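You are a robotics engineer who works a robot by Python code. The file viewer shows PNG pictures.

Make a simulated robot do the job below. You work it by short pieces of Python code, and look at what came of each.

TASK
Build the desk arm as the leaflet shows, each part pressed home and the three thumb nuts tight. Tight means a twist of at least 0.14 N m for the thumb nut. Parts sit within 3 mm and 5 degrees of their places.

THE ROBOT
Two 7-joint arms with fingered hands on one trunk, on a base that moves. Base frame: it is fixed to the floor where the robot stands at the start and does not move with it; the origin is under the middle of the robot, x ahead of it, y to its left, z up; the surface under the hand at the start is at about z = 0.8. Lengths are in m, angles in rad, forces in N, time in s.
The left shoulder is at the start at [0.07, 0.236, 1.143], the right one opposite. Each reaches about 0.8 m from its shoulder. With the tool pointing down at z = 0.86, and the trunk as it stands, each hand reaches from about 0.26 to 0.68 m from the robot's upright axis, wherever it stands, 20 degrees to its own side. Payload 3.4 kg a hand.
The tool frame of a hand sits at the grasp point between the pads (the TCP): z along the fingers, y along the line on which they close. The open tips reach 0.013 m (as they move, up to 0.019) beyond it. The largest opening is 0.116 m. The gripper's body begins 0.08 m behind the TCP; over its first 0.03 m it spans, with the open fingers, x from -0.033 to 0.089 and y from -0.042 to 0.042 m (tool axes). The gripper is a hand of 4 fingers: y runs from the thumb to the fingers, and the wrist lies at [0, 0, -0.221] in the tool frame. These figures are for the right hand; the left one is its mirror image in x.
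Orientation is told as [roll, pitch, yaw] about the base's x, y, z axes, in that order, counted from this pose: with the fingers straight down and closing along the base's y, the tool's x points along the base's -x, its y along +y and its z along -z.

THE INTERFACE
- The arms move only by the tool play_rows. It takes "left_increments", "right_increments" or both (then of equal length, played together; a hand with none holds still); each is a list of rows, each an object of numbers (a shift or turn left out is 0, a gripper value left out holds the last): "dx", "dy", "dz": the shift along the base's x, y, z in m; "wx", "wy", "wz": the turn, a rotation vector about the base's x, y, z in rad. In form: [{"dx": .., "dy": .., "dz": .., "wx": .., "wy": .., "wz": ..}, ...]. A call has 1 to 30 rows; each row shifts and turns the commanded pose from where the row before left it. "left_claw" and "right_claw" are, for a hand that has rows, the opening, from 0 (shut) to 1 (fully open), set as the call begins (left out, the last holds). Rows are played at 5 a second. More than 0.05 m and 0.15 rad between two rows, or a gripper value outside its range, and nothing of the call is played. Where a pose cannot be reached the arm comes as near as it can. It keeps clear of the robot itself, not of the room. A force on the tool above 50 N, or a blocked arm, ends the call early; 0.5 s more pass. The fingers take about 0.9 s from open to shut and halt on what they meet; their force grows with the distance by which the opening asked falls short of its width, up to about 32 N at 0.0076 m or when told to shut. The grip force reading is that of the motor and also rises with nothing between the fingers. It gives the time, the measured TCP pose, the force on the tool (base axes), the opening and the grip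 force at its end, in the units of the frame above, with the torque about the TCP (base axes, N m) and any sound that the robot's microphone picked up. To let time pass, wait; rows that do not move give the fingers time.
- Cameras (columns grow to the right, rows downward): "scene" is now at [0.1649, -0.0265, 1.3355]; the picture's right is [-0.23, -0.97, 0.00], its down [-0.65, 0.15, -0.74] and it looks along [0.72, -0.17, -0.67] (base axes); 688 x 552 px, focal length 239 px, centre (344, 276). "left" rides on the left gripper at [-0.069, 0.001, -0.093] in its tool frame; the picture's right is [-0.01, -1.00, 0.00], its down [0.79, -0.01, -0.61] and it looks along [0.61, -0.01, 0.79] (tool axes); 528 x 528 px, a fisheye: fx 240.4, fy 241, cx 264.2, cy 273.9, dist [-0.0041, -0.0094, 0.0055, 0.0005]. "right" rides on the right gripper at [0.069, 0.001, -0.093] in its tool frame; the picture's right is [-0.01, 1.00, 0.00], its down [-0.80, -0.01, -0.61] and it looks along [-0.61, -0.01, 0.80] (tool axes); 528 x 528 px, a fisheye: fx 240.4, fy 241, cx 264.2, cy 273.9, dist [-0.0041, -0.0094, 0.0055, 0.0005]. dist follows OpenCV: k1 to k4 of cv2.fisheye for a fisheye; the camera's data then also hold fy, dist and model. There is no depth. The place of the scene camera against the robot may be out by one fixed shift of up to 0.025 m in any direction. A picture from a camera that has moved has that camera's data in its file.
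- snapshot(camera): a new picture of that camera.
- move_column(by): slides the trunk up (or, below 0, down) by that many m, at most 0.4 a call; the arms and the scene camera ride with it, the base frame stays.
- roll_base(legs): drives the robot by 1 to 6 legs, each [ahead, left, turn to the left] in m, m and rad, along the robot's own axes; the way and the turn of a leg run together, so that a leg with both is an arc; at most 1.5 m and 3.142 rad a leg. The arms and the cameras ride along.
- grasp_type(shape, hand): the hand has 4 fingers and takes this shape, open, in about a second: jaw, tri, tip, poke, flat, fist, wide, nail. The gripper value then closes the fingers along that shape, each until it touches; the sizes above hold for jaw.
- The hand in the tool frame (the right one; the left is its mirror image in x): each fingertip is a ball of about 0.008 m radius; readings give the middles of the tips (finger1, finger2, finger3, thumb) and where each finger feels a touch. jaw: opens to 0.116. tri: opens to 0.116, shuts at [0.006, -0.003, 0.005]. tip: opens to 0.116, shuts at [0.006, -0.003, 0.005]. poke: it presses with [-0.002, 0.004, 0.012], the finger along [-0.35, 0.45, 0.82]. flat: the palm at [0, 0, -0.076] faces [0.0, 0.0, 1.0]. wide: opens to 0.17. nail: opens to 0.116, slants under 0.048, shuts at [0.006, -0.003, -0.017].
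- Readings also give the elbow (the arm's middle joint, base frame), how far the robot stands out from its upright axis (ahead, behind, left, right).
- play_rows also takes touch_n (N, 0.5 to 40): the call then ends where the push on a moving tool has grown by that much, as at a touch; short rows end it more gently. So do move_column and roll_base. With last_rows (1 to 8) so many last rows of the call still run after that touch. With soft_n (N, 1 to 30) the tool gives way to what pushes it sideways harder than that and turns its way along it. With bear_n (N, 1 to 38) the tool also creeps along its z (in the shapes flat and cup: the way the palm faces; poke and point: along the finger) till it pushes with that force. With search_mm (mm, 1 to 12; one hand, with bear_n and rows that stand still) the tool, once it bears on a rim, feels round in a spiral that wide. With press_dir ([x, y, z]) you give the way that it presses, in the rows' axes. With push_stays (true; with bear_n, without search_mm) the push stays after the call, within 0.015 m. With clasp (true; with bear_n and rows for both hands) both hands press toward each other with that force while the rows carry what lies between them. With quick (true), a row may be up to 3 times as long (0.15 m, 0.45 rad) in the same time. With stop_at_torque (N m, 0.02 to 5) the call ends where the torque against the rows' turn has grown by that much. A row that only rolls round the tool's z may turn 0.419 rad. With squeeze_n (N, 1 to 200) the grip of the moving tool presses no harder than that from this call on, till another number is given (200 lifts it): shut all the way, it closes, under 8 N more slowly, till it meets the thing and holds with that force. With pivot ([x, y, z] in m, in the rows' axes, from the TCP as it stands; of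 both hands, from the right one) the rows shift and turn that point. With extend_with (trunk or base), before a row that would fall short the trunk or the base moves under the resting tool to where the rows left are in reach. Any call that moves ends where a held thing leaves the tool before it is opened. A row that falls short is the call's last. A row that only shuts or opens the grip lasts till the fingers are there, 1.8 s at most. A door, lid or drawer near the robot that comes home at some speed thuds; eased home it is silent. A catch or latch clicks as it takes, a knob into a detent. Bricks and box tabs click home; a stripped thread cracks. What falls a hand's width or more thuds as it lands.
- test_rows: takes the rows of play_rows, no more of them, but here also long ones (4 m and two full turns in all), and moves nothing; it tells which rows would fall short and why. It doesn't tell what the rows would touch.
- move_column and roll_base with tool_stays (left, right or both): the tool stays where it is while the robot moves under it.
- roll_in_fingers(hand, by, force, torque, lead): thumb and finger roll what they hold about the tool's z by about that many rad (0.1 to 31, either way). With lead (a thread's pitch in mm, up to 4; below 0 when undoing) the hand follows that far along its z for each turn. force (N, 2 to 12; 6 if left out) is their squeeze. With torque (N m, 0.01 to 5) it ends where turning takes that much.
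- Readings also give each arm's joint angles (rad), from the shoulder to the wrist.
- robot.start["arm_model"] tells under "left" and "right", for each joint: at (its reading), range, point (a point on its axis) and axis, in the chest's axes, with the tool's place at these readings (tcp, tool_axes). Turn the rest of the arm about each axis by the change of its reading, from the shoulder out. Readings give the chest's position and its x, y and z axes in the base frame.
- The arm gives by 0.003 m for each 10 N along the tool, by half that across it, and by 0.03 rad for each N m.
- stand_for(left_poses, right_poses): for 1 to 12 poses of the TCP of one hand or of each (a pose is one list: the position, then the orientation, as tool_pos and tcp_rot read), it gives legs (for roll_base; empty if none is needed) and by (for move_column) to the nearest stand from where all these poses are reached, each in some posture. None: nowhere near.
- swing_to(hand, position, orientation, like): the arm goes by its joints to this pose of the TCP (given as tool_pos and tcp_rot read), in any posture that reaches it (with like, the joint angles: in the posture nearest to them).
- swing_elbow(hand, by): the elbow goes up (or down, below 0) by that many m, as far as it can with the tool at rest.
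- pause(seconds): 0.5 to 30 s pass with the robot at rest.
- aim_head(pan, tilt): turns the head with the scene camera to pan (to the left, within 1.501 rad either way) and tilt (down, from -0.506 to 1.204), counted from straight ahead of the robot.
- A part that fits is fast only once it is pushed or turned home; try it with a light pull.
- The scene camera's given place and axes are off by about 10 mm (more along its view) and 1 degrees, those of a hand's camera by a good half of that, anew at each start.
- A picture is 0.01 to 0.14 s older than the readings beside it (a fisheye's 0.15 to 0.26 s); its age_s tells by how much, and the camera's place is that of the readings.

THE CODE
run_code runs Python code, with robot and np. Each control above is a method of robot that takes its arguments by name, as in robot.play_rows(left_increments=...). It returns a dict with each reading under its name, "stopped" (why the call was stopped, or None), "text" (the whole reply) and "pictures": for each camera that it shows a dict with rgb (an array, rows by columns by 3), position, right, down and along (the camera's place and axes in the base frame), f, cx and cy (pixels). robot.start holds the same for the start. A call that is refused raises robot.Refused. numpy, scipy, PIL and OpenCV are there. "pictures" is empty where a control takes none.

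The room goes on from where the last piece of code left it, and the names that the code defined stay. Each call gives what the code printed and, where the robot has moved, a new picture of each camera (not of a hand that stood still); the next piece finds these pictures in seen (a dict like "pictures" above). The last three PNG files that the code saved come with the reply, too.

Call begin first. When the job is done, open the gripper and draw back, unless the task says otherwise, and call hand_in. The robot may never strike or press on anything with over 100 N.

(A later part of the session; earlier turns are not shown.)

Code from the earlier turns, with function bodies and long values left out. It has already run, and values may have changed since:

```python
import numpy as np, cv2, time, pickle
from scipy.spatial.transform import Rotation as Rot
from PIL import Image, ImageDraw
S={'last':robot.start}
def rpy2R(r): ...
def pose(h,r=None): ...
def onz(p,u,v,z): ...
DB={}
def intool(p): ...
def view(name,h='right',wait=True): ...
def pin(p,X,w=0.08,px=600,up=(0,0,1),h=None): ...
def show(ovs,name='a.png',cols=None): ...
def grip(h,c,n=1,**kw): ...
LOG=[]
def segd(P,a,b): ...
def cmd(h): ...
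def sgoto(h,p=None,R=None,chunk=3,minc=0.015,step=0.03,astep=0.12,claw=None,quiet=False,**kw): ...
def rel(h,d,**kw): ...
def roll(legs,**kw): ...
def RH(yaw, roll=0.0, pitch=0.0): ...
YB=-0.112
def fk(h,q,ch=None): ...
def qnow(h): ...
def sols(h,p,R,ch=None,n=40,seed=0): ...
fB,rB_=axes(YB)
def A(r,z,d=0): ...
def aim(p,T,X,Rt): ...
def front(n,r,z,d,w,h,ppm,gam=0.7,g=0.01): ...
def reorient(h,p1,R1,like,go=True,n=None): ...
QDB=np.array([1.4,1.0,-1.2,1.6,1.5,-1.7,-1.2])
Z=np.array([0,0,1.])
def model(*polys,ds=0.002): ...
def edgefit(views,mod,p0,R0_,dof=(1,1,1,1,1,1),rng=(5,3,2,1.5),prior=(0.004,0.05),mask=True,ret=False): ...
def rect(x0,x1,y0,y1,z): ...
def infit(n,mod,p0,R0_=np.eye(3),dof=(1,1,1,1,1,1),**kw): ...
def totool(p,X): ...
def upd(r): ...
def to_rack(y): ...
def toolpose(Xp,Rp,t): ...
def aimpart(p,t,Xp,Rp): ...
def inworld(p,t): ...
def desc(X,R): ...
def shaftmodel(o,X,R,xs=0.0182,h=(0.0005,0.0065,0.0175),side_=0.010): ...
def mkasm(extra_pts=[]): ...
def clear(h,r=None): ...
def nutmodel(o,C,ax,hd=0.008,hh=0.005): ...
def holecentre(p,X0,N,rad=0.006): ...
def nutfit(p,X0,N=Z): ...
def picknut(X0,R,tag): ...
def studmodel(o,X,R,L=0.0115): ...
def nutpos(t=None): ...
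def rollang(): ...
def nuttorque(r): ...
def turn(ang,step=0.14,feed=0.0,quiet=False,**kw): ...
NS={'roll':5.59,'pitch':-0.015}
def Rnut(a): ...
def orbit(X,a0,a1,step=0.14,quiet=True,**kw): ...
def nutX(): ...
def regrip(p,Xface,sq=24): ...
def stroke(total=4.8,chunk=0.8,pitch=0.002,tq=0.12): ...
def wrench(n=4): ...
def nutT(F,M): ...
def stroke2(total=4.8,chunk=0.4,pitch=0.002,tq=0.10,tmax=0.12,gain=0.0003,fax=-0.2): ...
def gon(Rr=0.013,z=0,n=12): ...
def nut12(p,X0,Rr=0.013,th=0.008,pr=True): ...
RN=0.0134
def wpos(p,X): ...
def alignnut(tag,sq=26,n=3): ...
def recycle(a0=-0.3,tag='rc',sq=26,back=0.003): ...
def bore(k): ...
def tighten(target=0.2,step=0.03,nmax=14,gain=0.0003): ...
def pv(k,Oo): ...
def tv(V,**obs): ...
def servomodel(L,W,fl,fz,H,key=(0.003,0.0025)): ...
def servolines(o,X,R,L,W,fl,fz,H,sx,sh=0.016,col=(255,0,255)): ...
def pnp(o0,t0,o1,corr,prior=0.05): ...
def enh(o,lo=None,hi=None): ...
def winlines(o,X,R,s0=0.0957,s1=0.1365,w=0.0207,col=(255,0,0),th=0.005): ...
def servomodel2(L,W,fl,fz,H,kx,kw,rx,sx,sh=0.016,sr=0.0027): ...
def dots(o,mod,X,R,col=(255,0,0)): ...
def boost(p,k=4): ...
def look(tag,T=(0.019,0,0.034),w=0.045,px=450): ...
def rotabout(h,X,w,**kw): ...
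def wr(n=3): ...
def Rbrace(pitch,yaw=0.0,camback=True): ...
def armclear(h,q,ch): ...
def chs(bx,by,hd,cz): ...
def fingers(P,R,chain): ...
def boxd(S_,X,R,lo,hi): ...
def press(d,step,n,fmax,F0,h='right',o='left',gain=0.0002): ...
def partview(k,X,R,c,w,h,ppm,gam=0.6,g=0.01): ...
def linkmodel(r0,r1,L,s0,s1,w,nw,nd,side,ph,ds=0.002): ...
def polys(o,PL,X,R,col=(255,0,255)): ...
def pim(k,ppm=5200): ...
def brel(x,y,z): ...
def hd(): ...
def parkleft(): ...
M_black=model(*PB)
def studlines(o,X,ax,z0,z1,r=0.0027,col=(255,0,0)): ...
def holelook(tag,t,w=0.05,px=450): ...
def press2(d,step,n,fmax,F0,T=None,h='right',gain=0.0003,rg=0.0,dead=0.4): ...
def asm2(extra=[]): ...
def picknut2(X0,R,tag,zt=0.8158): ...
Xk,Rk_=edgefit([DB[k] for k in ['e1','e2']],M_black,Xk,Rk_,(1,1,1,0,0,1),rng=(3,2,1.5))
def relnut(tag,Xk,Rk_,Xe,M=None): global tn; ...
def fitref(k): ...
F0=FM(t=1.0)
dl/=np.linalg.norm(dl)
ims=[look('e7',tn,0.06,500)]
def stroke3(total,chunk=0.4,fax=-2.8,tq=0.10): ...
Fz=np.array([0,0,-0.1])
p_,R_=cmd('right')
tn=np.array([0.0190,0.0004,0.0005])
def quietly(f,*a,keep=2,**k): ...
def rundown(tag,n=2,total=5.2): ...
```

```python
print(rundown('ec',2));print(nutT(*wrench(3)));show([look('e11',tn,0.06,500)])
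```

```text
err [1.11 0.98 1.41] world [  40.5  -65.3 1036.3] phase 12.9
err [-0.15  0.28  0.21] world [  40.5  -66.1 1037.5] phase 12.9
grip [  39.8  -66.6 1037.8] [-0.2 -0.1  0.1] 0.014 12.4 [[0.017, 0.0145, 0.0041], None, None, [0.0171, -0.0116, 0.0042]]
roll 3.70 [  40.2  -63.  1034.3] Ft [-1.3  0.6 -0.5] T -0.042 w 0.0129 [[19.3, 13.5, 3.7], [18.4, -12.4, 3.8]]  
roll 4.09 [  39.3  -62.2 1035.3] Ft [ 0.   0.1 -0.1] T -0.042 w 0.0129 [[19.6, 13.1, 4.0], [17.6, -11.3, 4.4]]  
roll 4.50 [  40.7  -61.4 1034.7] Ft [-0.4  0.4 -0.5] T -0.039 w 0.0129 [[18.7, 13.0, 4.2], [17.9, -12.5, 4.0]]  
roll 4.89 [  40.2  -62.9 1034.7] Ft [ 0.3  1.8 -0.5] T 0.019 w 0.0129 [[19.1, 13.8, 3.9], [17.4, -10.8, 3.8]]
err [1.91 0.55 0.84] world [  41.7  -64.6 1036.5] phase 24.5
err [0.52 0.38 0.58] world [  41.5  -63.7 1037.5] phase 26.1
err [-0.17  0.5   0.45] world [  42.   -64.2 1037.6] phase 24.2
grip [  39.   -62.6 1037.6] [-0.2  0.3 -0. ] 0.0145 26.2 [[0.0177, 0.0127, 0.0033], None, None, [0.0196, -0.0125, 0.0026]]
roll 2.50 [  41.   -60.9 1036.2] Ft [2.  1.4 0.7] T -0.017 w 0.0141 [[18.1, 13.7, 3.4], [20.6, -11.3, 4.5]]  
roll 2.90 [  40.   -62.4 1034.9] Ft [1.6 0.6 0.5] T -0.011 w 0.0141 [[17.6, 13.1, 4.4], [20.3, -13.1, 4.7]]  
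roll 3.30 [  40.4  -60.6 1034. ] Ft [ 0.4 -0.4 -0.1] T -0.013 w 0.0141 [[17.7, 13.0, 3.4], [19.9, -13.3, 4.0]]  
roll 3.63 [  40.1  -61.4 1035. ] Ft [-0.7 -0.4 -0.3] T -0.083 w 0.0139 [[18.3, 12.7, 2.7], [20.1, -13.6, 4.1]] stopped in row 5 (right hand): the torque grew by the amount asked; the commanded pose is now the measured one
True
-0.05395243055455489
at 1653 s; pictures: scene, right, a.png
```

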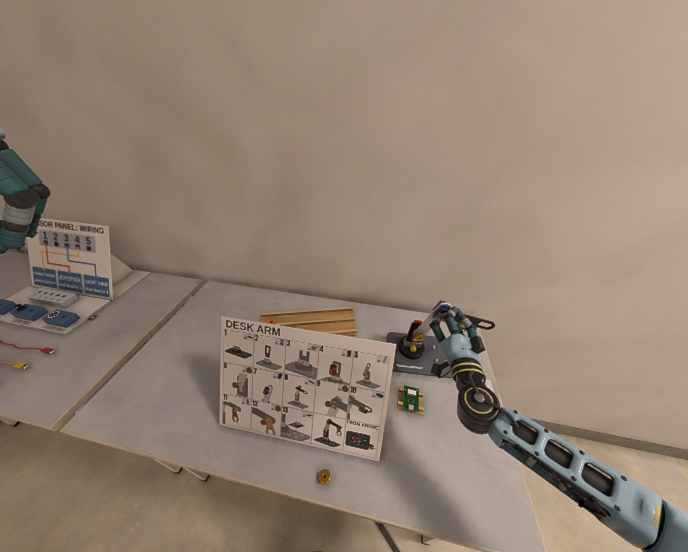

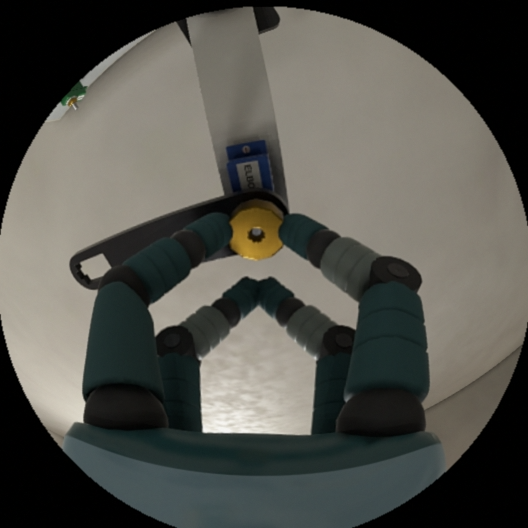

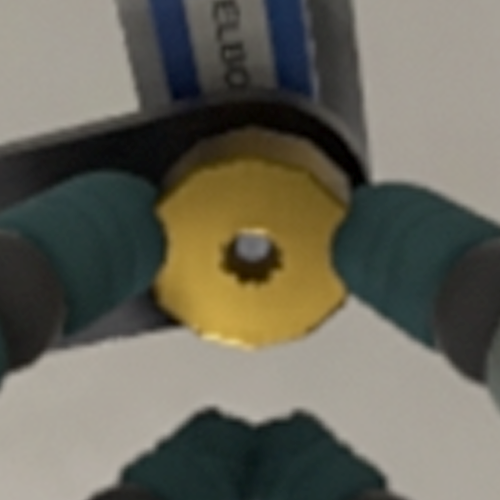

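```python
nut12(DB['e11'],tn,RN)
T=tighten(0.195,nmax=12,gain=0.0);view('e12');nut12(DB['e12'],tn,RN)
show([pin(intool(DB[k]),tn,0.07,600,up=(1,0,0)) for k in ['e11','e12']])
```

```text
nut12 [18.4   0.77  0.25] phase 27.8 1] deg n 57 / 80 med px 0.07
roll 3.66 [  42.   -61.3 1034.8] Ft [ 1.2 -0.2  0.1] T -0.106 w 0.014 [[18.5, 13.1, 2.6], [19.7, -13.1, 3.7]]
roll 3.69 [  41.1  -62.1 1034.4] Ft [-0.1 -0.3 -0.1] T -0.186 w 0.014 [[18.1, 13.3, 3.5], [20.1, -13.5, 4.2]]
roll 3.72 [  40.5  -61.9 1034.3] Ft [ 0.5 -0.5 -0.1] T -0.199 w 0.014 [[18.1, 13.6, 2.5], [18.9, -13.1, 4.2]]
nut12 [17.96  0.83  0.09] phase 24.5 2] deg n 56 / 80 med px 0.11
at 1662 s; pictures: scene, right, a.png
```

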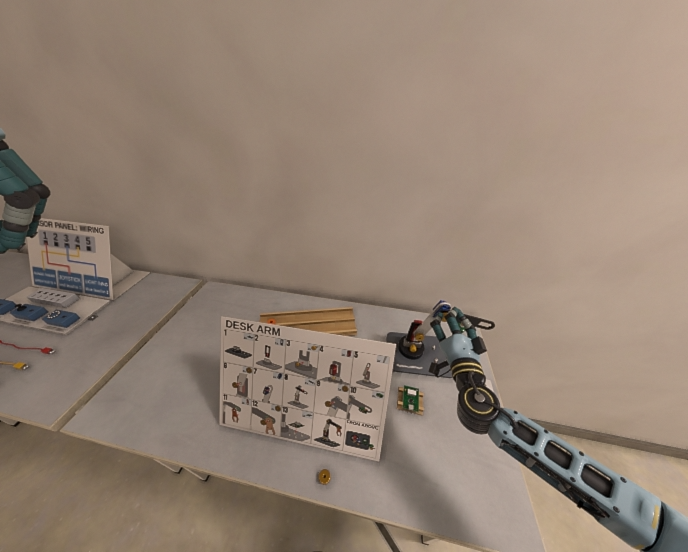

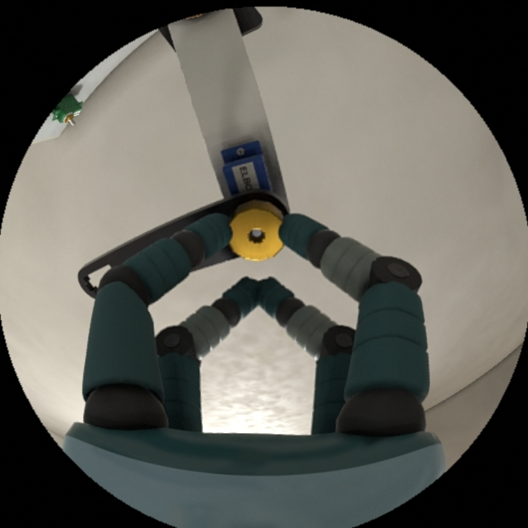

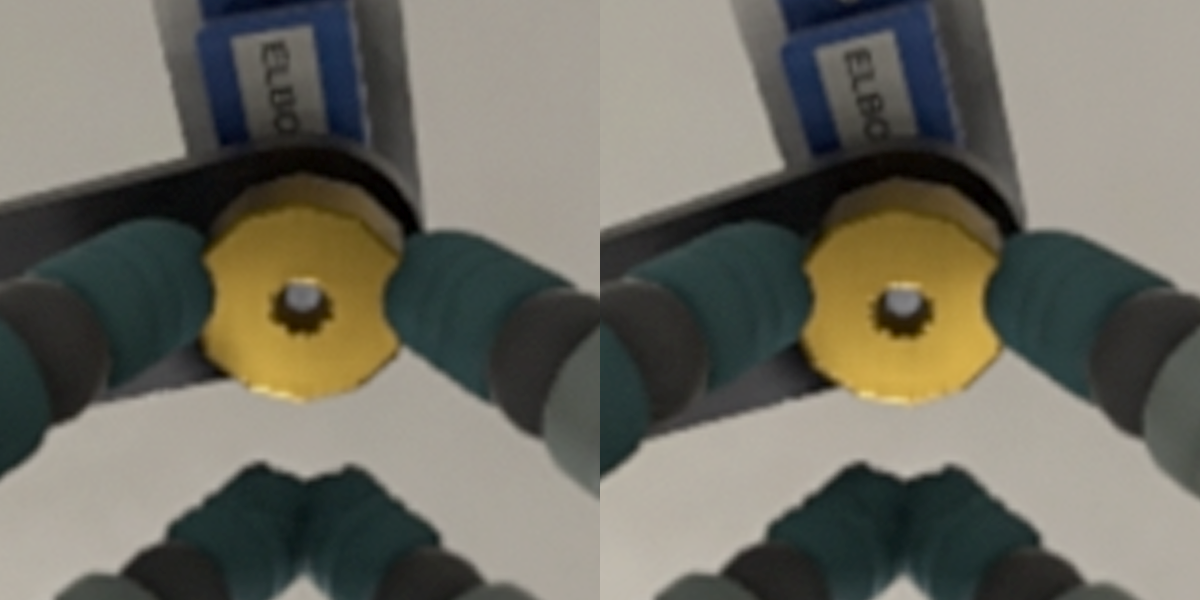

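```python
T=tighten(0.3,step=0.02,nmax=1,gain=0.0)
Xc=cmd('right')[0]+cmd('right')[1]@tn
grip('right',0.36,n=4,quiet=True);print('zero',nutT(*wrench(4)))
rel('right',-0.03*fB,step=0.008,quiet=True)
orbit(Xc-0.05*fB+0.02*rB_,NS['roll'],0.0)
sgoto('right',A(0.07,1.0,-0.11),RH(YB,np.radians(10)),quiet=True,claw=0.9);view('e13')
sgoto('right',A(0.03,0.91,-0.11),RH(YB,np.radians(0)),quiet=True,claw=0.9);view('e14')
Xk,Rk_=edgefit([DB[k] for k in ['e13','e14']],M_black,Xk+0.006*rB_,Rk_,rng=(5,3,2,1.5));print(desc(Xk,Rk_))
show([front('a1',0.03,0.93,-0.024,0.16,0.28,3500),front('k23',0.03,0.93,-0.024,0.16,0.28,3500),front('e14',0.03,0.93,-0.024,0.16,0.28,3500)])
```

```text
roll 3.74 [  40.   -61.3 1034.4] Ft [ 1.5 -0.9  0.1] T -0.168 w 0.0139 [[16.6, 13.3, 2.9], [18.2, -12.8, 3.4]]
zero 0.013202699448558336
fit dx [-0.75  1.36  0.6 ] mm rot [3.74 1.19 1.63] deg n 370 / 504 med px 0.26
r=40.6 d=-48.2 z=1036.1 roll=102.53 pitch_up=-0.74 yaw_left=2.24
at 1680 s; pictures: scene, right, a.png
```

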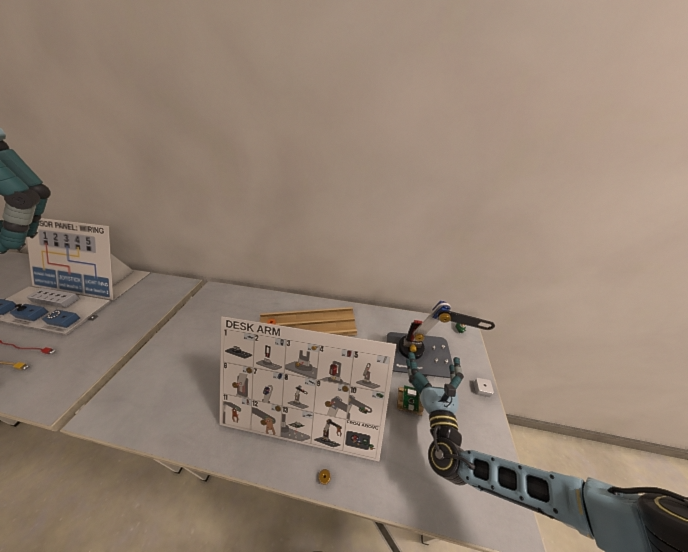

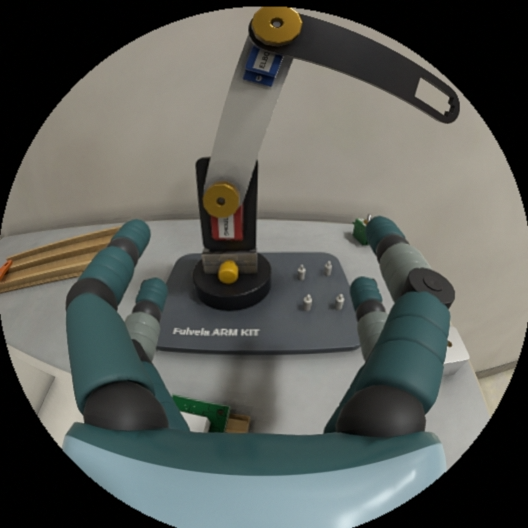

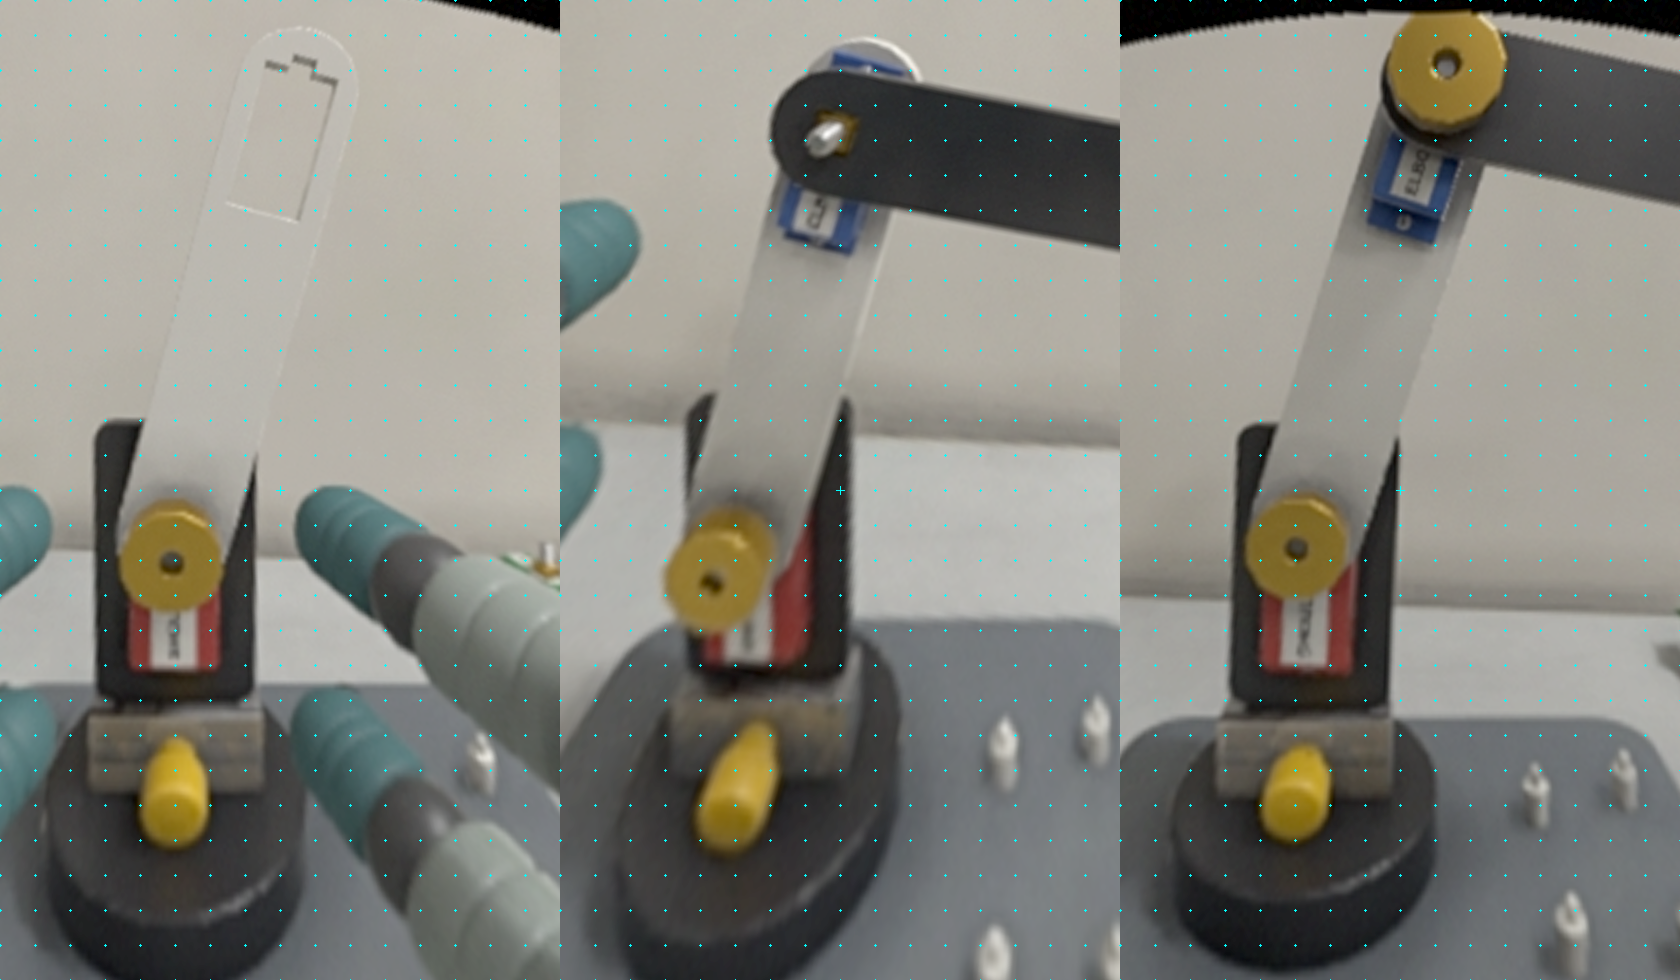

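```python
import re
print(len(LOG),LOG[0].split('\n')[0])
for t in LOG:
    if 'heard' in t: print(t.split('\n')[0],[l for l in t.split('\n') if 'heard' in l])
def fld(t,k):
    m=re.search(k+r': (\[.*?\]|[-\d.]+)\n',t);return eval(m.group(1)) if m else None
for t in LOG:
    P_=fld(t,'right_tool_pos');F_=fld(t,'right_wrist_force')
    if P_ and fld(t,'time')<620 and 0.85<P_[2]<0.87 and P_[0]>0.675 and abs(P_[1]+0.038)<0.01: print(fld(t,'time'),P_,F_,fld(t,'right_gripper_width'))
```

```text
1272 time: 143.3
time: 474.1 ['heard: snap']
time: 609.9 ['heard: snap']
time: 1226.6 ['heard: snap']
time: 1372.5 ['heard: snap']
300.0 [0.6828, -0.0365, 0.8594] [0.1, -0.6, 1.5] 0.005
300.6 [0.683, -0.0368, 0.8595] [0.7, 0.8, 1.5] 0.005
301.1 [0.683, -0.0368, 0.8595] [0.2, 0.5, 1.3] 0.005
301.8 [0.6835, -0.0378, 0.8612] [-0.3, 0.9, 0.8] 0.005
302.5 [0.6851, -0.0376, 0.8597] [-1.6, 0.7, 0.3] 0.005
303.2 [0.6866, -0.0375, 0.8613] [-1.0, 1.8, 0.6] 0.005
303.9 [0.6867, -0.0378, 0.861] [-0.8, 0.6, 1.5] 0.005
304.6 [0.6881, -0.038, 0.8607] [0.6, 0.8, 1.0] 0.005
305.3 [0.6886, -0.0381, 0.8604] [-0.8, 0.8, 0.3] 0.005
306.0 [0.6903, -0.0376, 0.8598] [-1.0, -0.3, 1.5] 0.005
306.7 [0.6906, -0.0373, 0.8608] [-2.2, 0.8, 3.0] 0.005
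307.4 [0.6914, -0.0377, 0.8611] [-3.9, 1.1, 1.8] 0.005
308.1 [0.6916, -0.0377, 0.8611] [-6.5, 0.8, 2.9] 0.0053
308.8 [0.6917, -0.0377, 0.8612] [-7.5, 0.0, 2.5] 0.0053
309.5 [0.692, -0.0376, 0.8606] [-8.3, 1.0, 2.5] 0.0053
310.0 [0.692, -0.0376, 0.8606] [-8.6, 0.7, 3.1] 0.0053
310.7 [0.6922, -0.0376, 0.8606] [-11.7, 0.5, 3.0] 0.0054
311.4 [0.6925, -0.0375, 0.8606] [-12.5, 0.7, 3.2] 0.0054
312.1 [0.6925, -0.0375, 0.8606] [-12.1, 0.9, 2.5] 0.0054
312.8 [0.692, -0.0387, 0.8609] [-15.0, -0.3, 3.2] 0.0056
313.3 [0.692, -0.0387, 0.8609] [-15.0, 0.4, 3.2] 0.0056
314.0 [0.6919, -0.0387, 0.8609] [-15.0, 1.0, 2.6] 0.0056
314.8 [0.6916, -0.0387, 0.8609] [-9.9, -0.5, 1.8] 0.0056
315.4 [0.6908, -0.0382, 0.8617] [-7.5, 0.7, 3.0] 0.0056
316.1 [0.6906, -0.0382, 0.8616] [-5.0, 0.3, 2.7] 0.0056
316.8 [0.6915, -0.0381, 0.8603] [-2.4, 0.1, 2.5] 0.0056
317.6 [0.6911, -0.0381, 0.8601] [-0.5, 0.8, 1.3] 0.0051
318.4 [0.6898, -0.0369, 0.8606] [1.1, 1.0, 0.8] 0.0051
319.1 [0.6885, -0.038, 0.862] [1.6, 0.7, 1.4] 0.0051
319.8 [0.6848, -0.0376, 0.8612] [0.6, -0.6, 0.1] 0.0051
320.3 [0.6848, -0.0376, 0.8613] [0.3, 0.1, 0.3] 0.0051
321.8 [0.6911, -0.0383, 0.8616] [-1.1, 0.3, 0.5] 0.0052
322.6 [0.6916, -0.0382, 0.862] [-6.4, -0.7, -0.7] 0.0052
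323.3 [0.6931, -0.0368, 0.862] [-9.4, 1.0, -1.3] 0.0052
324.0 [0.6933, -0.0368, 0.862] [-11.2, -0.4, -0.4] 0.0052
324.9 [0.6944, -0.0375, 0.8603] [-11.6, 0.9, -0.7] 0.0052
325.6 [0.6946, -0.0382, 0.8615] [-11.4, 1.1, -0.7] 0.0052
326.3 [0.6947, -0.0381, 0.8613] [-14.1, -0.2, 1.1] 0.0053
327.1 [0.6985, -0.0383, 0.8617] [-10.2, 1.9, -0.4] 0.0052
327.8 [0.6987, -0.0384, 0.8617] [-12.9, 2.2, -0.1] 0.0053
328.5 [0.6995, -0.0386, 0.8617] [-13.4, 2.0, 1.6] 0.0053
329.3 [0.7025, -0.0373, 0.8616] [-14.1, 2.0, 1.9] 0.0053
330.0 [0.7035, -0.0379, 0.8615] [-13.6, 2.4, 0.4] 0.0053
330.5 [0.7034, -0.0382, 0.8611] [-11.8, 2.5, -0.3] 0.0053
331.2 [0.7031, -0.0383, 0.861] [-7.6, 1.8, 0.9] 0.0053
331.9 [0.7029, -0.0385, 0.8612] [-4.9, 1.2, -0.8] 0.0053
332.6 [0.7035, -0.0383, 0.8616] [-1.7, 1.8, 0.2] 0.0052
334.2 [0.7064, -0.0406, 0.8613] [-0.4, 0.7, 0.0] 0.0418
335.4 [0.6824, -0.0366, 0.8649] [-0.3, 0.0, 0.4] 0.0417
511.6 [0.6827, -0.0362, 0.861] [-0.6, -1.3, 0.1] 0.0
512.1 [0.6828, -0.0361, 0.8611] [0.6, -0.2, 0.1] 0.0
513.3 [0.691, -0.0363, 0.8604] [-0.1, -0.3, -0.4] 0.0
514.1 [0.6913, -0.0377, 0.8587] [0.1, -0.2, -0.1] 0.0
515.0 [0.6932, -0.0361, 0.8597] [-2.0, -0.9, -0.3] 0.0
515.9 [0.6935, -0.0363, 0.8602] [-1.6, 0.8, 1.1] 0.0
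516.8 [0.6937, -0.0364, 0.8601] [-3.7, 0.5, 0.9] 0.0
517.7 [0.6937, -0.0365, 0.8599] [-7.7, 0.7, 0.9] 0.0
518.6 [0.694, -0.0384, 0.8614] [-9.2, 0.8, 0.1] 0.0
519.5 [0.6941, -0.0384, 0.8613] [-11.0, 1.1, 1.5] 0.0
520.4 [0.6942, -0.0384, 0.8614] [-13.1, 1.1, 1.1] 0.0
520.9 [0.6942, -0.0384, 0.8614] [-12.8, 0.8, 1.3] 0.0
522.1 [0.6793, -0.0365, 0.8598] [0.6, 0.5, 0.4] 0.0
at 1680 s; pictures: none, as the robot has not moved
```

```python
Cg=np.array([0.80,-0.245,0.825])
V={k:pin(DB[k],Cg,0.09,480) for k in ['gs1','gs2','k14','k23']}
show([V[k] for k in V]+[np.array(Image.fromarray(DB[k]['rgb']).resize((480,480))) for k in V],cols=4)
```

```text
at 1680 s; pictures: a.png
```

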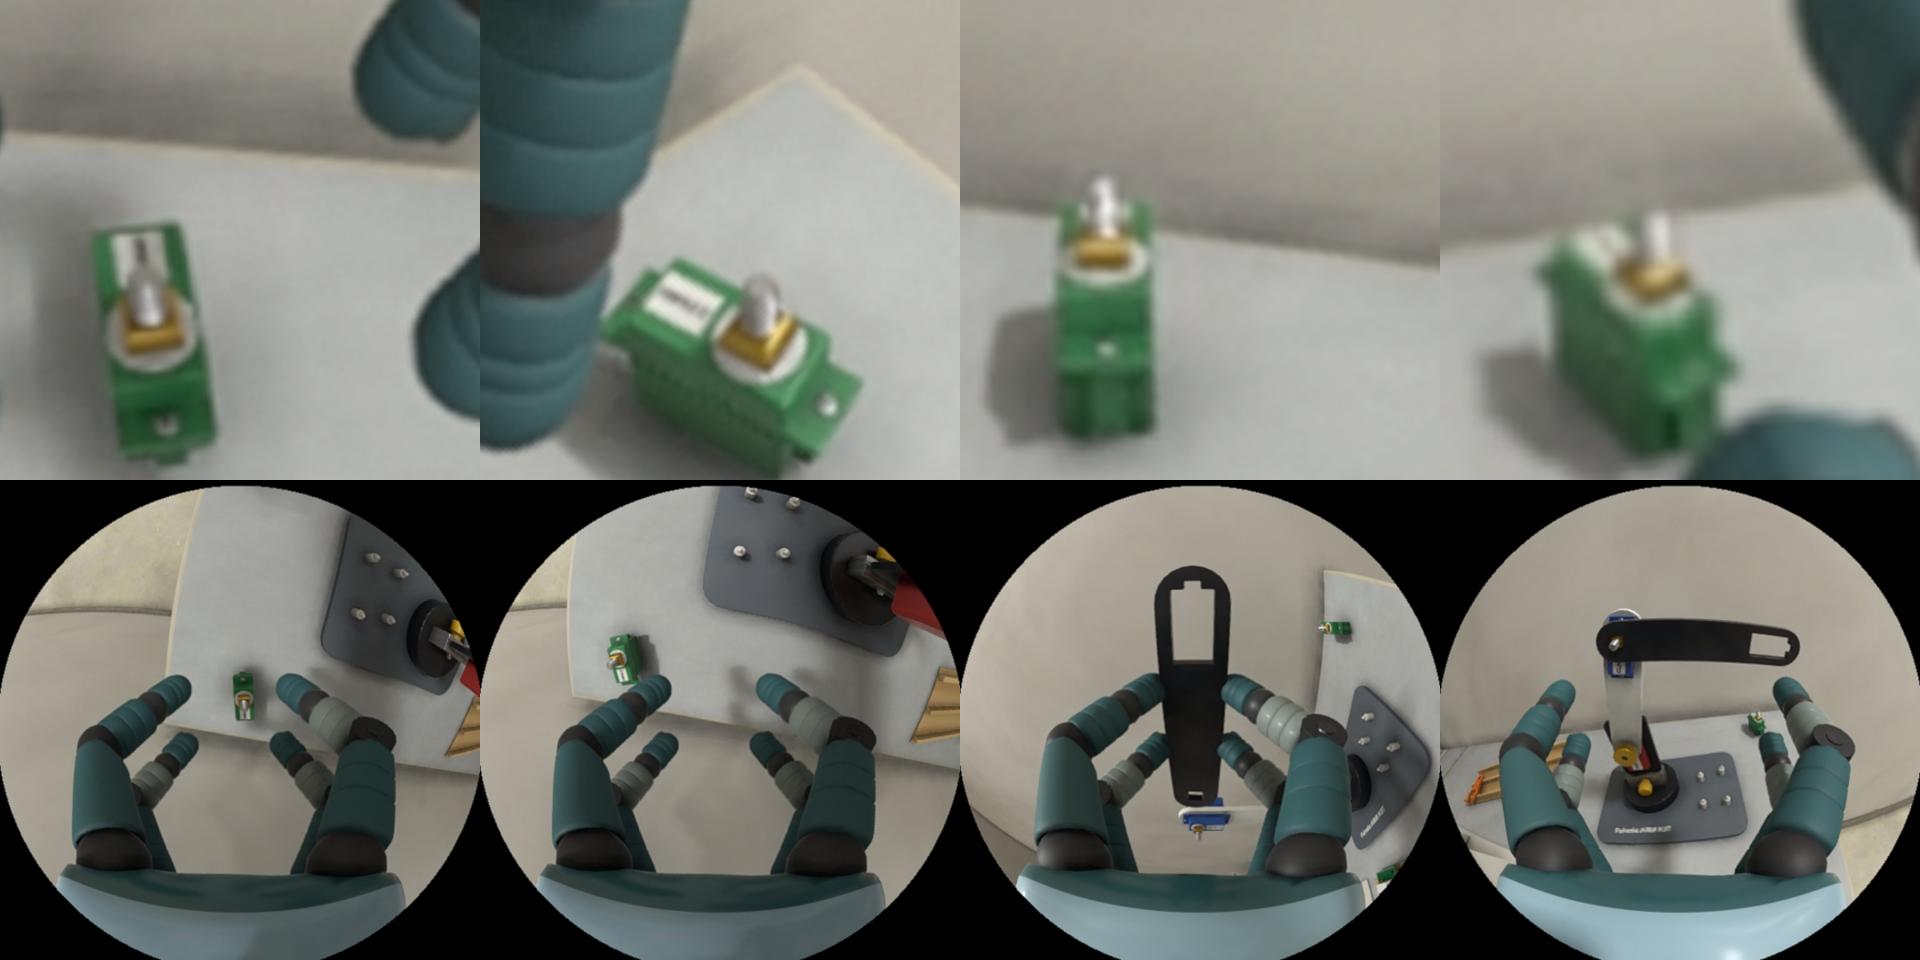

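```python
G_={}
G_['stud']=tv(V,gs1=(144,278),gs2=(283,287),k14=(143,182))
G_['screw']=tv(V,gs1=(165,424),gs2=(348,405),k14=(146,349))
G_['farL']=tv(V,gs1=(92,233),gs2=(158,300),k14=(99,205))
G_['farR']=tv(V,gs1=(176,224),gs2=(203,259),k14=(192,203))
G_['nearR']=tv(V,gs1=(205,366),gs2=(350,334),k14=(192,283))
G_['nearL']=tv(V,gs1=(110,376),gs2=(305,388),k14=(96,283))
for k,(X,e) in G_.items(): print(k,np.round(X*1000,1),e)
for k,uvs in [('gs1',[(10,135),(470,175)]),('gs2',[(320,66),(470,190)])]:
    for uv in uvs: print(k,np.round(onz(*V[k].uv(*uv),0.801),3))
print(DB['gs1']['tp'],DB['gs2']['tp'],DB['nn3']['tp'])
for uv in [(10,137),(100,142),(170,146)]: print('floor',np.round(onz(DB['gs1'],*uv,0.0),3))
```

```text
stud [ 777.4 -230.5  848. ] [0.0008, 0.0002, 0.0009]
screw [ 763.8 -233.   823. ] [0.0008, 0.0001, 0.0009]
farL [ 795.7 -219.6  834.1] [0.0011, 0.0018, 0.0011]
farR [ 799.1 -234.5  831.9] [0.0011, 0.0007, 0.0018]
nearR [ 769.7 -239.8  832.7] [0.0007, 0.0008, 0.0014]
nearL [ 767.1 -224.6  834.2] [0.0009, 0.0008, 0.0005]
gs1 [ 0.846 -0.192  0.801]
gs1 [ 0.834 -0.297  0.801]
gs2 [ 0.833 -0.31   0.801]
gs2 [ 0.784 -0.303  0.801]
[ 0.7549 -0.2396  0.899 ] [ 0.7861 -0.1507  0.8987] [ 0.806  -0.0575  0.8172]
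floor [ 0.627 -1.716  0.   ]
floor [ 0.786 -0.972  0.   ]
floor [ 0.832 -0.611  0.   ]
at 1680 s; pictures: none, as the robot has not moved
```

```python
Cg=np.array([0.783,-0.2295,0.8325]);Rg0=rpy2R([0,0,0.18])
ASM=asm2()
for st in [(0.20,0.15,0.0,1.2),(0.20,0.15,0.25,1.25),(0.24,0.17,0.25,1.25),(0.24,0.17,0.25,1.3)]:
    ch=chs(*st);print(st)
    s=sols('right',Cg,Rg0,ch,n=40);s=[q for q in s if q[5]<0]
    for q in sorted(s,key=lambda q:q[0])[::max(1,len(s)//5)]:
        P_,R_,pts,axs=fk('right',q,ch);e=pts[3];w=P_-0.221*R_[:,2]
        print('  ',np.round(q,2),'elbow',np.round(e,2),'asm',round(segd(ASM,e,w)-0.05,3),round(segd(ASM,pts[1],e)-0.07,3))
```

```text
(0.2, 0.15, 0.0, 1.2)
   [ 0.87  0.31 -0.05  0.78  0.24 -1.66 -1.93] elbow [ 0.48 -0.17  1.05] asm -0.021 0.074
   [ 0.92  0.49 -0.51  0.78  0.69 -1.59 -1.78] elbow [ 0.48 -0.2   1.07] asm -0.009 0.084
   [ 1.52 -0.08  2.16  0.78 -1.99 -1.13 -2.37] elbow [ 0.54 -0.09  1.17] asm 0.035 0.08
   [ 1.6  -0.02  2.38  0.78 -2.23 -1.06 -2.32] elbow [ 0.54 -0.1   1.19] asm 0.043 0.094
   [ 1.64  0.51 -2.56  0.78  2.4  -1.02 -1.77] elbow [ 0.51 -0.21  1.2 ] asm 0.051 0.133
(0.2, 0.15, 0.25, 1.25)
   [ 0.46  0.54  0.2   1.06  0.37 -1.65 -1.91] elbow [ 0.48 -0.17  1.06] asm -0.02 0.075
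   [ 0.52  0.89 -0.43  1.06  0.98 -1.45 -1.66] elbow [ 0.48 -0.23  1.11] asm 0.012 0.098
   [ 1.49  0.12  2.2   1.06 -1.84 -0.99 -2.62] elbow [ 0.59 -0.05  1.21] asm 0.047 0.087
   [ 1.6   0.22  2.43  1.06 -2.13 -0.87 -2.55] elbow [ 0.6  -0.07  1.24] asm 0.064 0.11
   [ 1.66  0.95 -2.55  1.06  2.18 -0.85 -1.66] elbow [ 0.54 -0.23  1.24] asm 0.073 0.164
(0.24, 0.17, 0.25, 1.25)
   [ 0.22  0.8   0.02  1.26  0.77 -1.58 -1.73] elbow [ 0.48 -0.22  1.07] asm -0.008 0.085
   [ 0.29  1.05 -0.37  1.26  1.1  -1.4  -1.6 ] elbow [ 0.49 -0.25  1.12] asm 0.021 0.105
   [ 1.51  0.08  2.17  1.26 -1.7  -0.99 -2.82] elbow [ 0.63 -0.02  1.22] asm 0.053 0.087
   [ 1.72  0.29  2.51  1.26 -2.2  -0.74 -2.69] elbow [ 0.64 -0.07  1.27] asm 0.082 0.132
   [ 1.75  1.13 -2.57  1.26  1.99 -0.83 -1.58] elbow [ 0.55 -0.24  1.25] asm 0.078 0.173
(0.24, 0.17, 0.25, 1.3)
   [ 0.28  0.86 -0.24  1.1   0.91 -1.37 -1.71] elbow [ 0.49 -0.22  1.13] asm 0.022 0.106
   [ 0.31  0.93 -0.38  1.1   1.02 -1.32 -1.67] elbow [ 0.49 -0.23  1.14] asm 0.03 0.113
   [ 1.35  0.12  2.18  1.1  -1.63 -0.96 -2.77] elbow [ 0.63 -0.03  1.23] asm 0.057 0.094
   [ 1.53  1.02 -2.52  1.1   2.14 -0.72 -1.68] elbow [ 0.57 -0.22  1.27] asm 0.086 0.183
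   [ 1.54  0.31  2.55  1.1  -2.13 -0.73 -2.67] elbow [ 0.63 -0.07  1.27] asm 0.084 0.135
at 1680 s; pictures: none, as the robot has not moved
```

```python
sgoto('right',[0.50,-0.18,0.98],RH(YB,0.2,0.2),quiet=True,claw=0.5)
upd(robot.grasp_type(shape='jaw',hand='right'))
sgoto('right',[0.48,-0.24,1.06],RH(YB,0.2,0.3),quiet=True,claw=0.5)
reorient('right',brel(0.42,-0.40,1.16),rpy2R([0,0,0.18-0.25]),QDB)
bx,by,h_=S['last']['robot x, y, heading']
roll([[0.22-bx,0.17-by,0],[0,0,0.25-h_]])
print(pose('right')[0],clear('right'),clear('left'),S['last']['chest position'])
```

```text
q1 [ 1.38  1.39 -1.15  1.83  1.6  -1.81 -1.06] err 0.0
leaf 0.281 asm 0.153 wrist z 1.134 every row is in reach
t=1693.9 right p=[0.4286, -0.2717, 1.1604] rpy=[0.0, -0.001, -0.07] F=[-0.7, 0.1, 0.9] M=[-0.01, 0.03, -0.01] w=0.0574 g=0.1 stop=None right zturn: [4.014, -1.92]
[ 1.127  1.377 -0.866  1.843  1.56  -1.85  -1.063]
base [0.2198, 0.1751, 0.262] None 
[ 0.7313 -0.1107  1.1602] {'up': 0.234, 'fore': 0.334, 'hand': 0.263, 'cam': 0.279, 'wz': 0.525, 'aF': 0.253, 'aH': 0.18, 'aC': 0.175} {'up': 0.323, 'fore': 0.482, 'hand': 0.349, 'cam': 0.439, 'wz': 0.746, 'aF': 0.854, 'aH': 0.805, 'aC': 0.855} [0.2212, 0.1737, 1.3131]
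at 1697 s; pictures: scene, right, left
```

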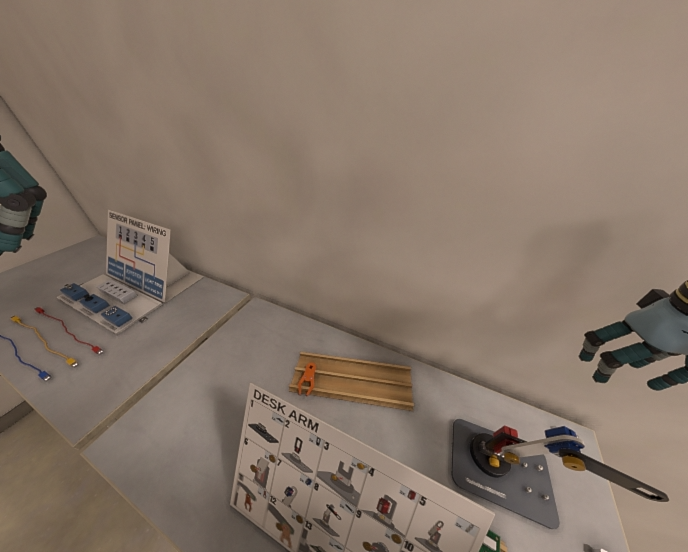

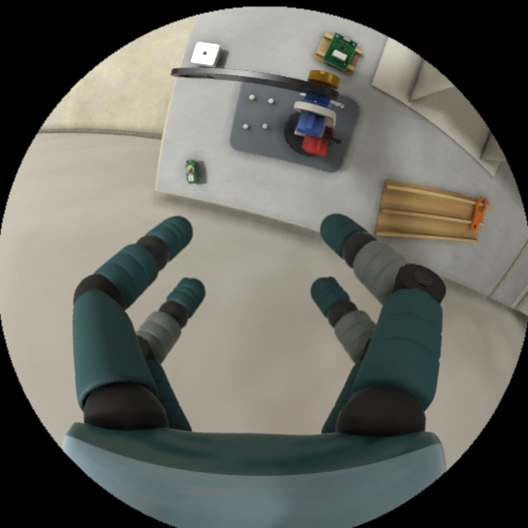

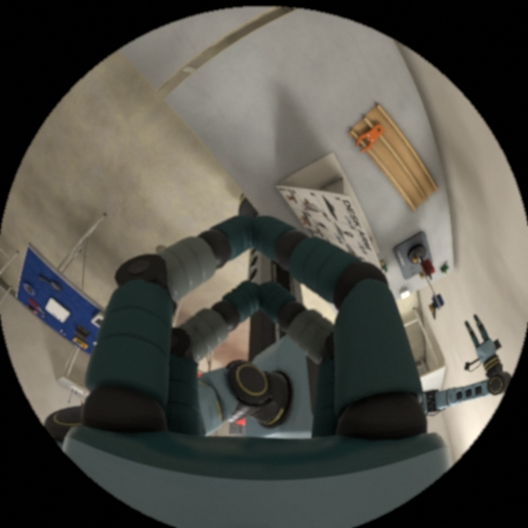

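```python
upd(robot.aim_head(pan=-0.75,tilt=0.75))
sgoto('right',[0.78,-0.25,1.14],Rg0,quiet=True)
sgoto('right',[0.78,-0.25,0.98],Rg0,minc=0.025)
sgoto('right',[0.78,-0.25,0.885],Rg0,minc=0.025,step=0.02,claw=0.7)
view('g4')
sgoto('right',[0.795,-0.228,0.875],Rg0,minc=0.025,step=0.02,claw=0.45,quiet=True);view('g5')
sgoto('right',[0.78,-0.19,0.88],Rg0,minc=0.02,step=0.02,claw=0.8);view('g6')
V={k:pin(DB[k],Cg-[0,0,0.005],0.07,600,up=Rg0[:,0]) for k in ['g4','g5','g6']};show([V[k] for k in V])
```

```text
t=1703.7 right p=[0.7801, -0.251, 0.9799] rpy=[0.001, 0.001, 0.185] F=[0.7, 0.9, 1.0] M=[0.0, -0.03, 0.01] w=0.0574 g=0.0 stop=None right zturn: [4.538, -1.396] {'up': 0.232, 'fore': 0.326, 'hand': 0.366, 'cam': 0.358, 'wz': 0.345, 'aF': 0.165, 'aH': 0.128, 'aC': 0.091}
t=1705.7 right p=[0.7797, -0.2493, 0.885] rpy=[0.001, 0.003, 0.185] F=[0.6, -1.1, -1.1] M=[0.01, 0.02, 0.03] w=0.0804 g=0.0 stop=None right zturn: [4.538, -1.222] {'up': 0.223, 'fore': 0.291, 'hand': 0.365, 'cam': 0.368, 'wz': 0.25, 'aF': 0.096, 'aH': 0.114, 'aC': 0.081}
t=1709.1 right p=[0.7796, -0.1905, 0.8805] rpy=[-0.005, -0.003, 0.171] F=[0.5, 0.0, -0.4] M=[0.0, 0.01, 0.01] w=0.0931 g=0.0 stop=None right zturn: [4.363, -1.571] {'up': 0.22, 'fore': 0.269, 'hand': 0.322, 'cam': 0.321, 'wz': 0.245, 'aF': 0.082, 'aH': 0.107, 'aC': 0.064}
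at 1710 s; pictures: scene, right, a.png
```

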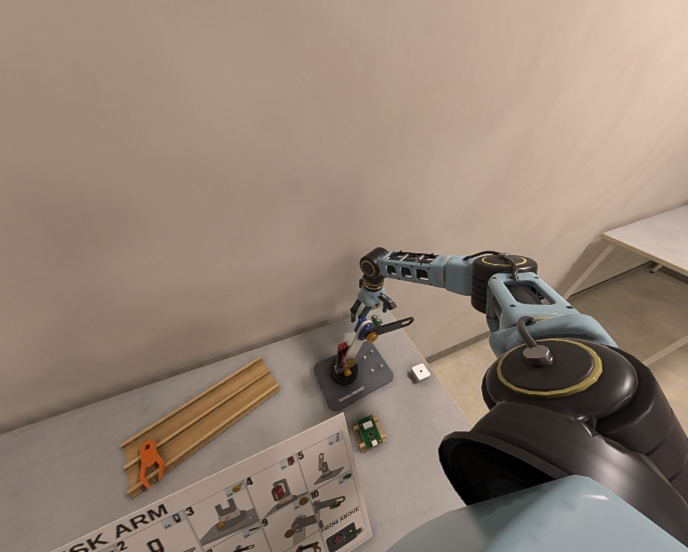

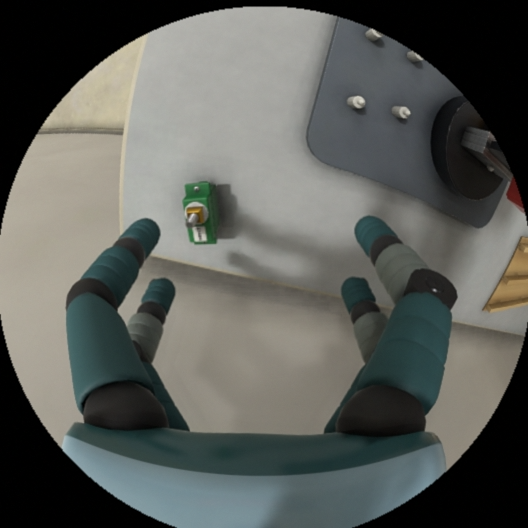

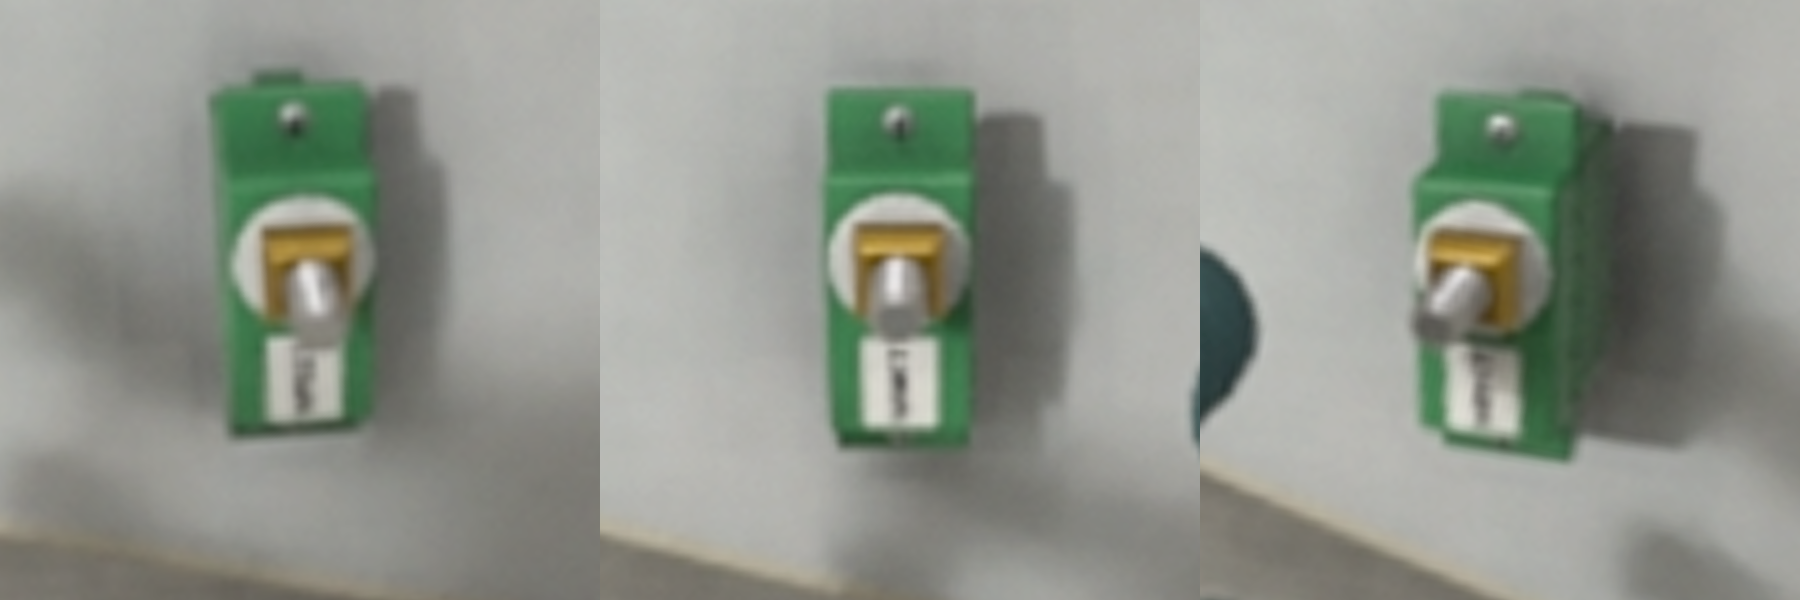

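```python
G_={}
G_['TL']=tv(V,g4=(230,180),g5=(225,180),g6=(213,184))
G_['TR']=tv(V,g4=(378,176),g5=(374,180),g6=(358,190))
G_['BR']=tv(V,g4=(375,420),g5=(371,431),g6=(350,442))
G_['BL']=tv(V,g4=(238,424),g5=(232,431),g6=(220,428))
G_['fTL']=tv(V,g4=(222,93),g5=(227,91),g6=(238,96))
G_['fTR']=tv(V,g4=(366,88),g5=(374,91),g6=(377,102))
G_['stud']=tv(V,g4=(321,334),g5=(300,323),g6=(232,327))
G_['screw']=tv(V,g4=(293,118),g5=(299,122),g6=(302,127))
G_['collar']=tv(V,g4=(303,264),g5=(300,264),g6=(283,268))
for k,(X,e) in G_.items(): print(k,np.round(X*1000,1),np.round(Rg0.T@(X-Cg)*1000,1),e)
```

```text
TL [ 768.5 -240.4  832.7] [16.2 -8.2 -0.2] [0.0012, 0.0002, 0.0011]
TR [ 765.6 -224.5  832. ] [16.2  8.   0.5] [0.0007, 0.0002, 0.0005]
BR [ 794.8 -219.1  834.3] [-13.4   8.2  -1.8] [0.0006, 0.0002, 0.0005]
BL [ 798.3 -234.8  833.2] [-14.1  -7.9  -0.7] [0.001, 0.0001, 0.0009]
fTL [ 761.2 -241.9  823.9] [23.6 -8.3  8.6] [0.0006, 0.0002, 0.0008]
fTR [ 758.1 -225.9  823.8] [23.8  8.   8.7] [0.0004, 0.0003, 0.0005]
stud [ 776.3 -230.8  850.2] [  6.8  -0.1 -17.7] [0.0007, 0.0005, 0.0006]
screw [ 762.8 -233.6  824.6] [20.6 -0.4  7.9] [0.0007, 0.0002, 0.0006]
collar [ 776.6 -230.8  832.9] [ 6.6 -0.1 -0.4] [0.0006, 0.0003, 0.0005]
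at 1710 s; pictures: none, as the robot has not moved
```

```python
GR=dict(L=0.0318,W=0.0170,fl=0.007,fz=0.009,H=0.0318)
M_green=model(rect(-0.0159,0.0159,-0.0085,0.0085,0),[[0.0159,-0.0085,0.009],[0.0229,-0.0085,0.009],[0.0229,0.0085,0.009],[0.0159,0.0085,0.009]],ds=0.001)
Cg=Cg+Rg0@[0.0008,0,0];Cg[2]=0.8328
Cg,Rg_=edgefit([DB[k] for k in ['g4','g5','g6']],M_green,Cg,Rg0,(1,1,0,0,0,1));print(Cg)
tilt=Rot.from_euler('y',-0.05).as_matrix();Rgt=Rg_@tilt;print(Rgt[:,2])
Tgp=np.array([0.019,0.0004,0.0006]);Xg=Cg+Rg_@[0.001,0,0]
Pg=Xg-Rgt@Tgp
sgoto('right',Pg+[0,0,0.04],Rgt,minc=0.02,step=0.015,claw=0.3,quiet=True)
sgoto('right',Pg+[0,0,0.012],Rgt,minc=0.02,step=0.008,touch_n=2.5)
p=view('g7');X7,R7=edgefit([p],M_green,Cg,Rg_,(1,1,0,0,0,1))
P1,R1=aim(p,Tgp,X7+R7@[0.001,0,0],R7@tilt)
sgoto('right',P1,R1,minc=0.02,step=0.004,touch_n=2.5)
p=view('g8');X8,R8=edgefit([p],M_green,Cg,Rg_,(1,1,0,0,0,1));print(totool(p,X8))
tg8=infit('g8',M_green,totool(p,X8),p['fR'].T@R8,dof=(1,1,1,0,0,1))
show([servolines(pin(intool(p),Tgp,0.07,700,up=(1,0,0)),*tg8,**GR,sx=0.006),pin(intool(p),Tgp,0.07,700,up=(1,0,0))])
```

```text
fit dx [ 0.25 -0.14  0.  ] mm rot [ 0.    0.   -0.57] deg n 362 / 387 med px 0.42
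[ 0.782  -0.2298  0.8328]
[ 0.0491  0.0094 -0.9988]
t=1712.8 right p=[0.7997, -0.2254, 0.846] rpy=[0.0, -0.048, 0.185] F=[-0.4, 0.4, -1.0] M=[0.04, 0.0, -0.01] w=0.0341 g=0.1 stop=None right zturn: [4.712, -1.222] {'up': 0.208, 'fore': 0.262, 'hand': 0.355, 'cam': 0.37, 'wz': 0.211, 'aF': 0.065, 'aH': 0.121, 'aC': 0.098}
fit dx [-0.52  1.56  0.  ] mm rot [0.   0.   0.13] deg n 119 / 129 med px 0.28
t=1714.4 right p=[0.8007, -0.2246, 0.8342] rpy=[-0.001, -0.051, 0.192] F=[0.1, -0.6, 0.3] M=[-0.03, 0.01, 0.03] w=0.0341 g=0.0 stop=None right zturn: [4.712, -1.222] {'up': 0.202, 'fore': 0.253, 'hand': 0.355, 'cam': 0.375, 'wz': 0.199, 'aF': 0.056, 'aH': 0.121, 'aC': 0.104}
fit dx [0.09 0.16 0.  ] mm rot [0.   0.   0.19] deg n 123 / 129 med px 0.36
[ 0.019  -0.0001  0.0007]
fit dx [-1.98 -0.41  4.29] mm rot [ 0.    0.   -0.29] deg n 128 / 129 med px 0.18
  in tool [17.2 -0.5  5.1] [-0.17  2.97  0.03]
at 1715 s; pictures: scene, right, a.png
```

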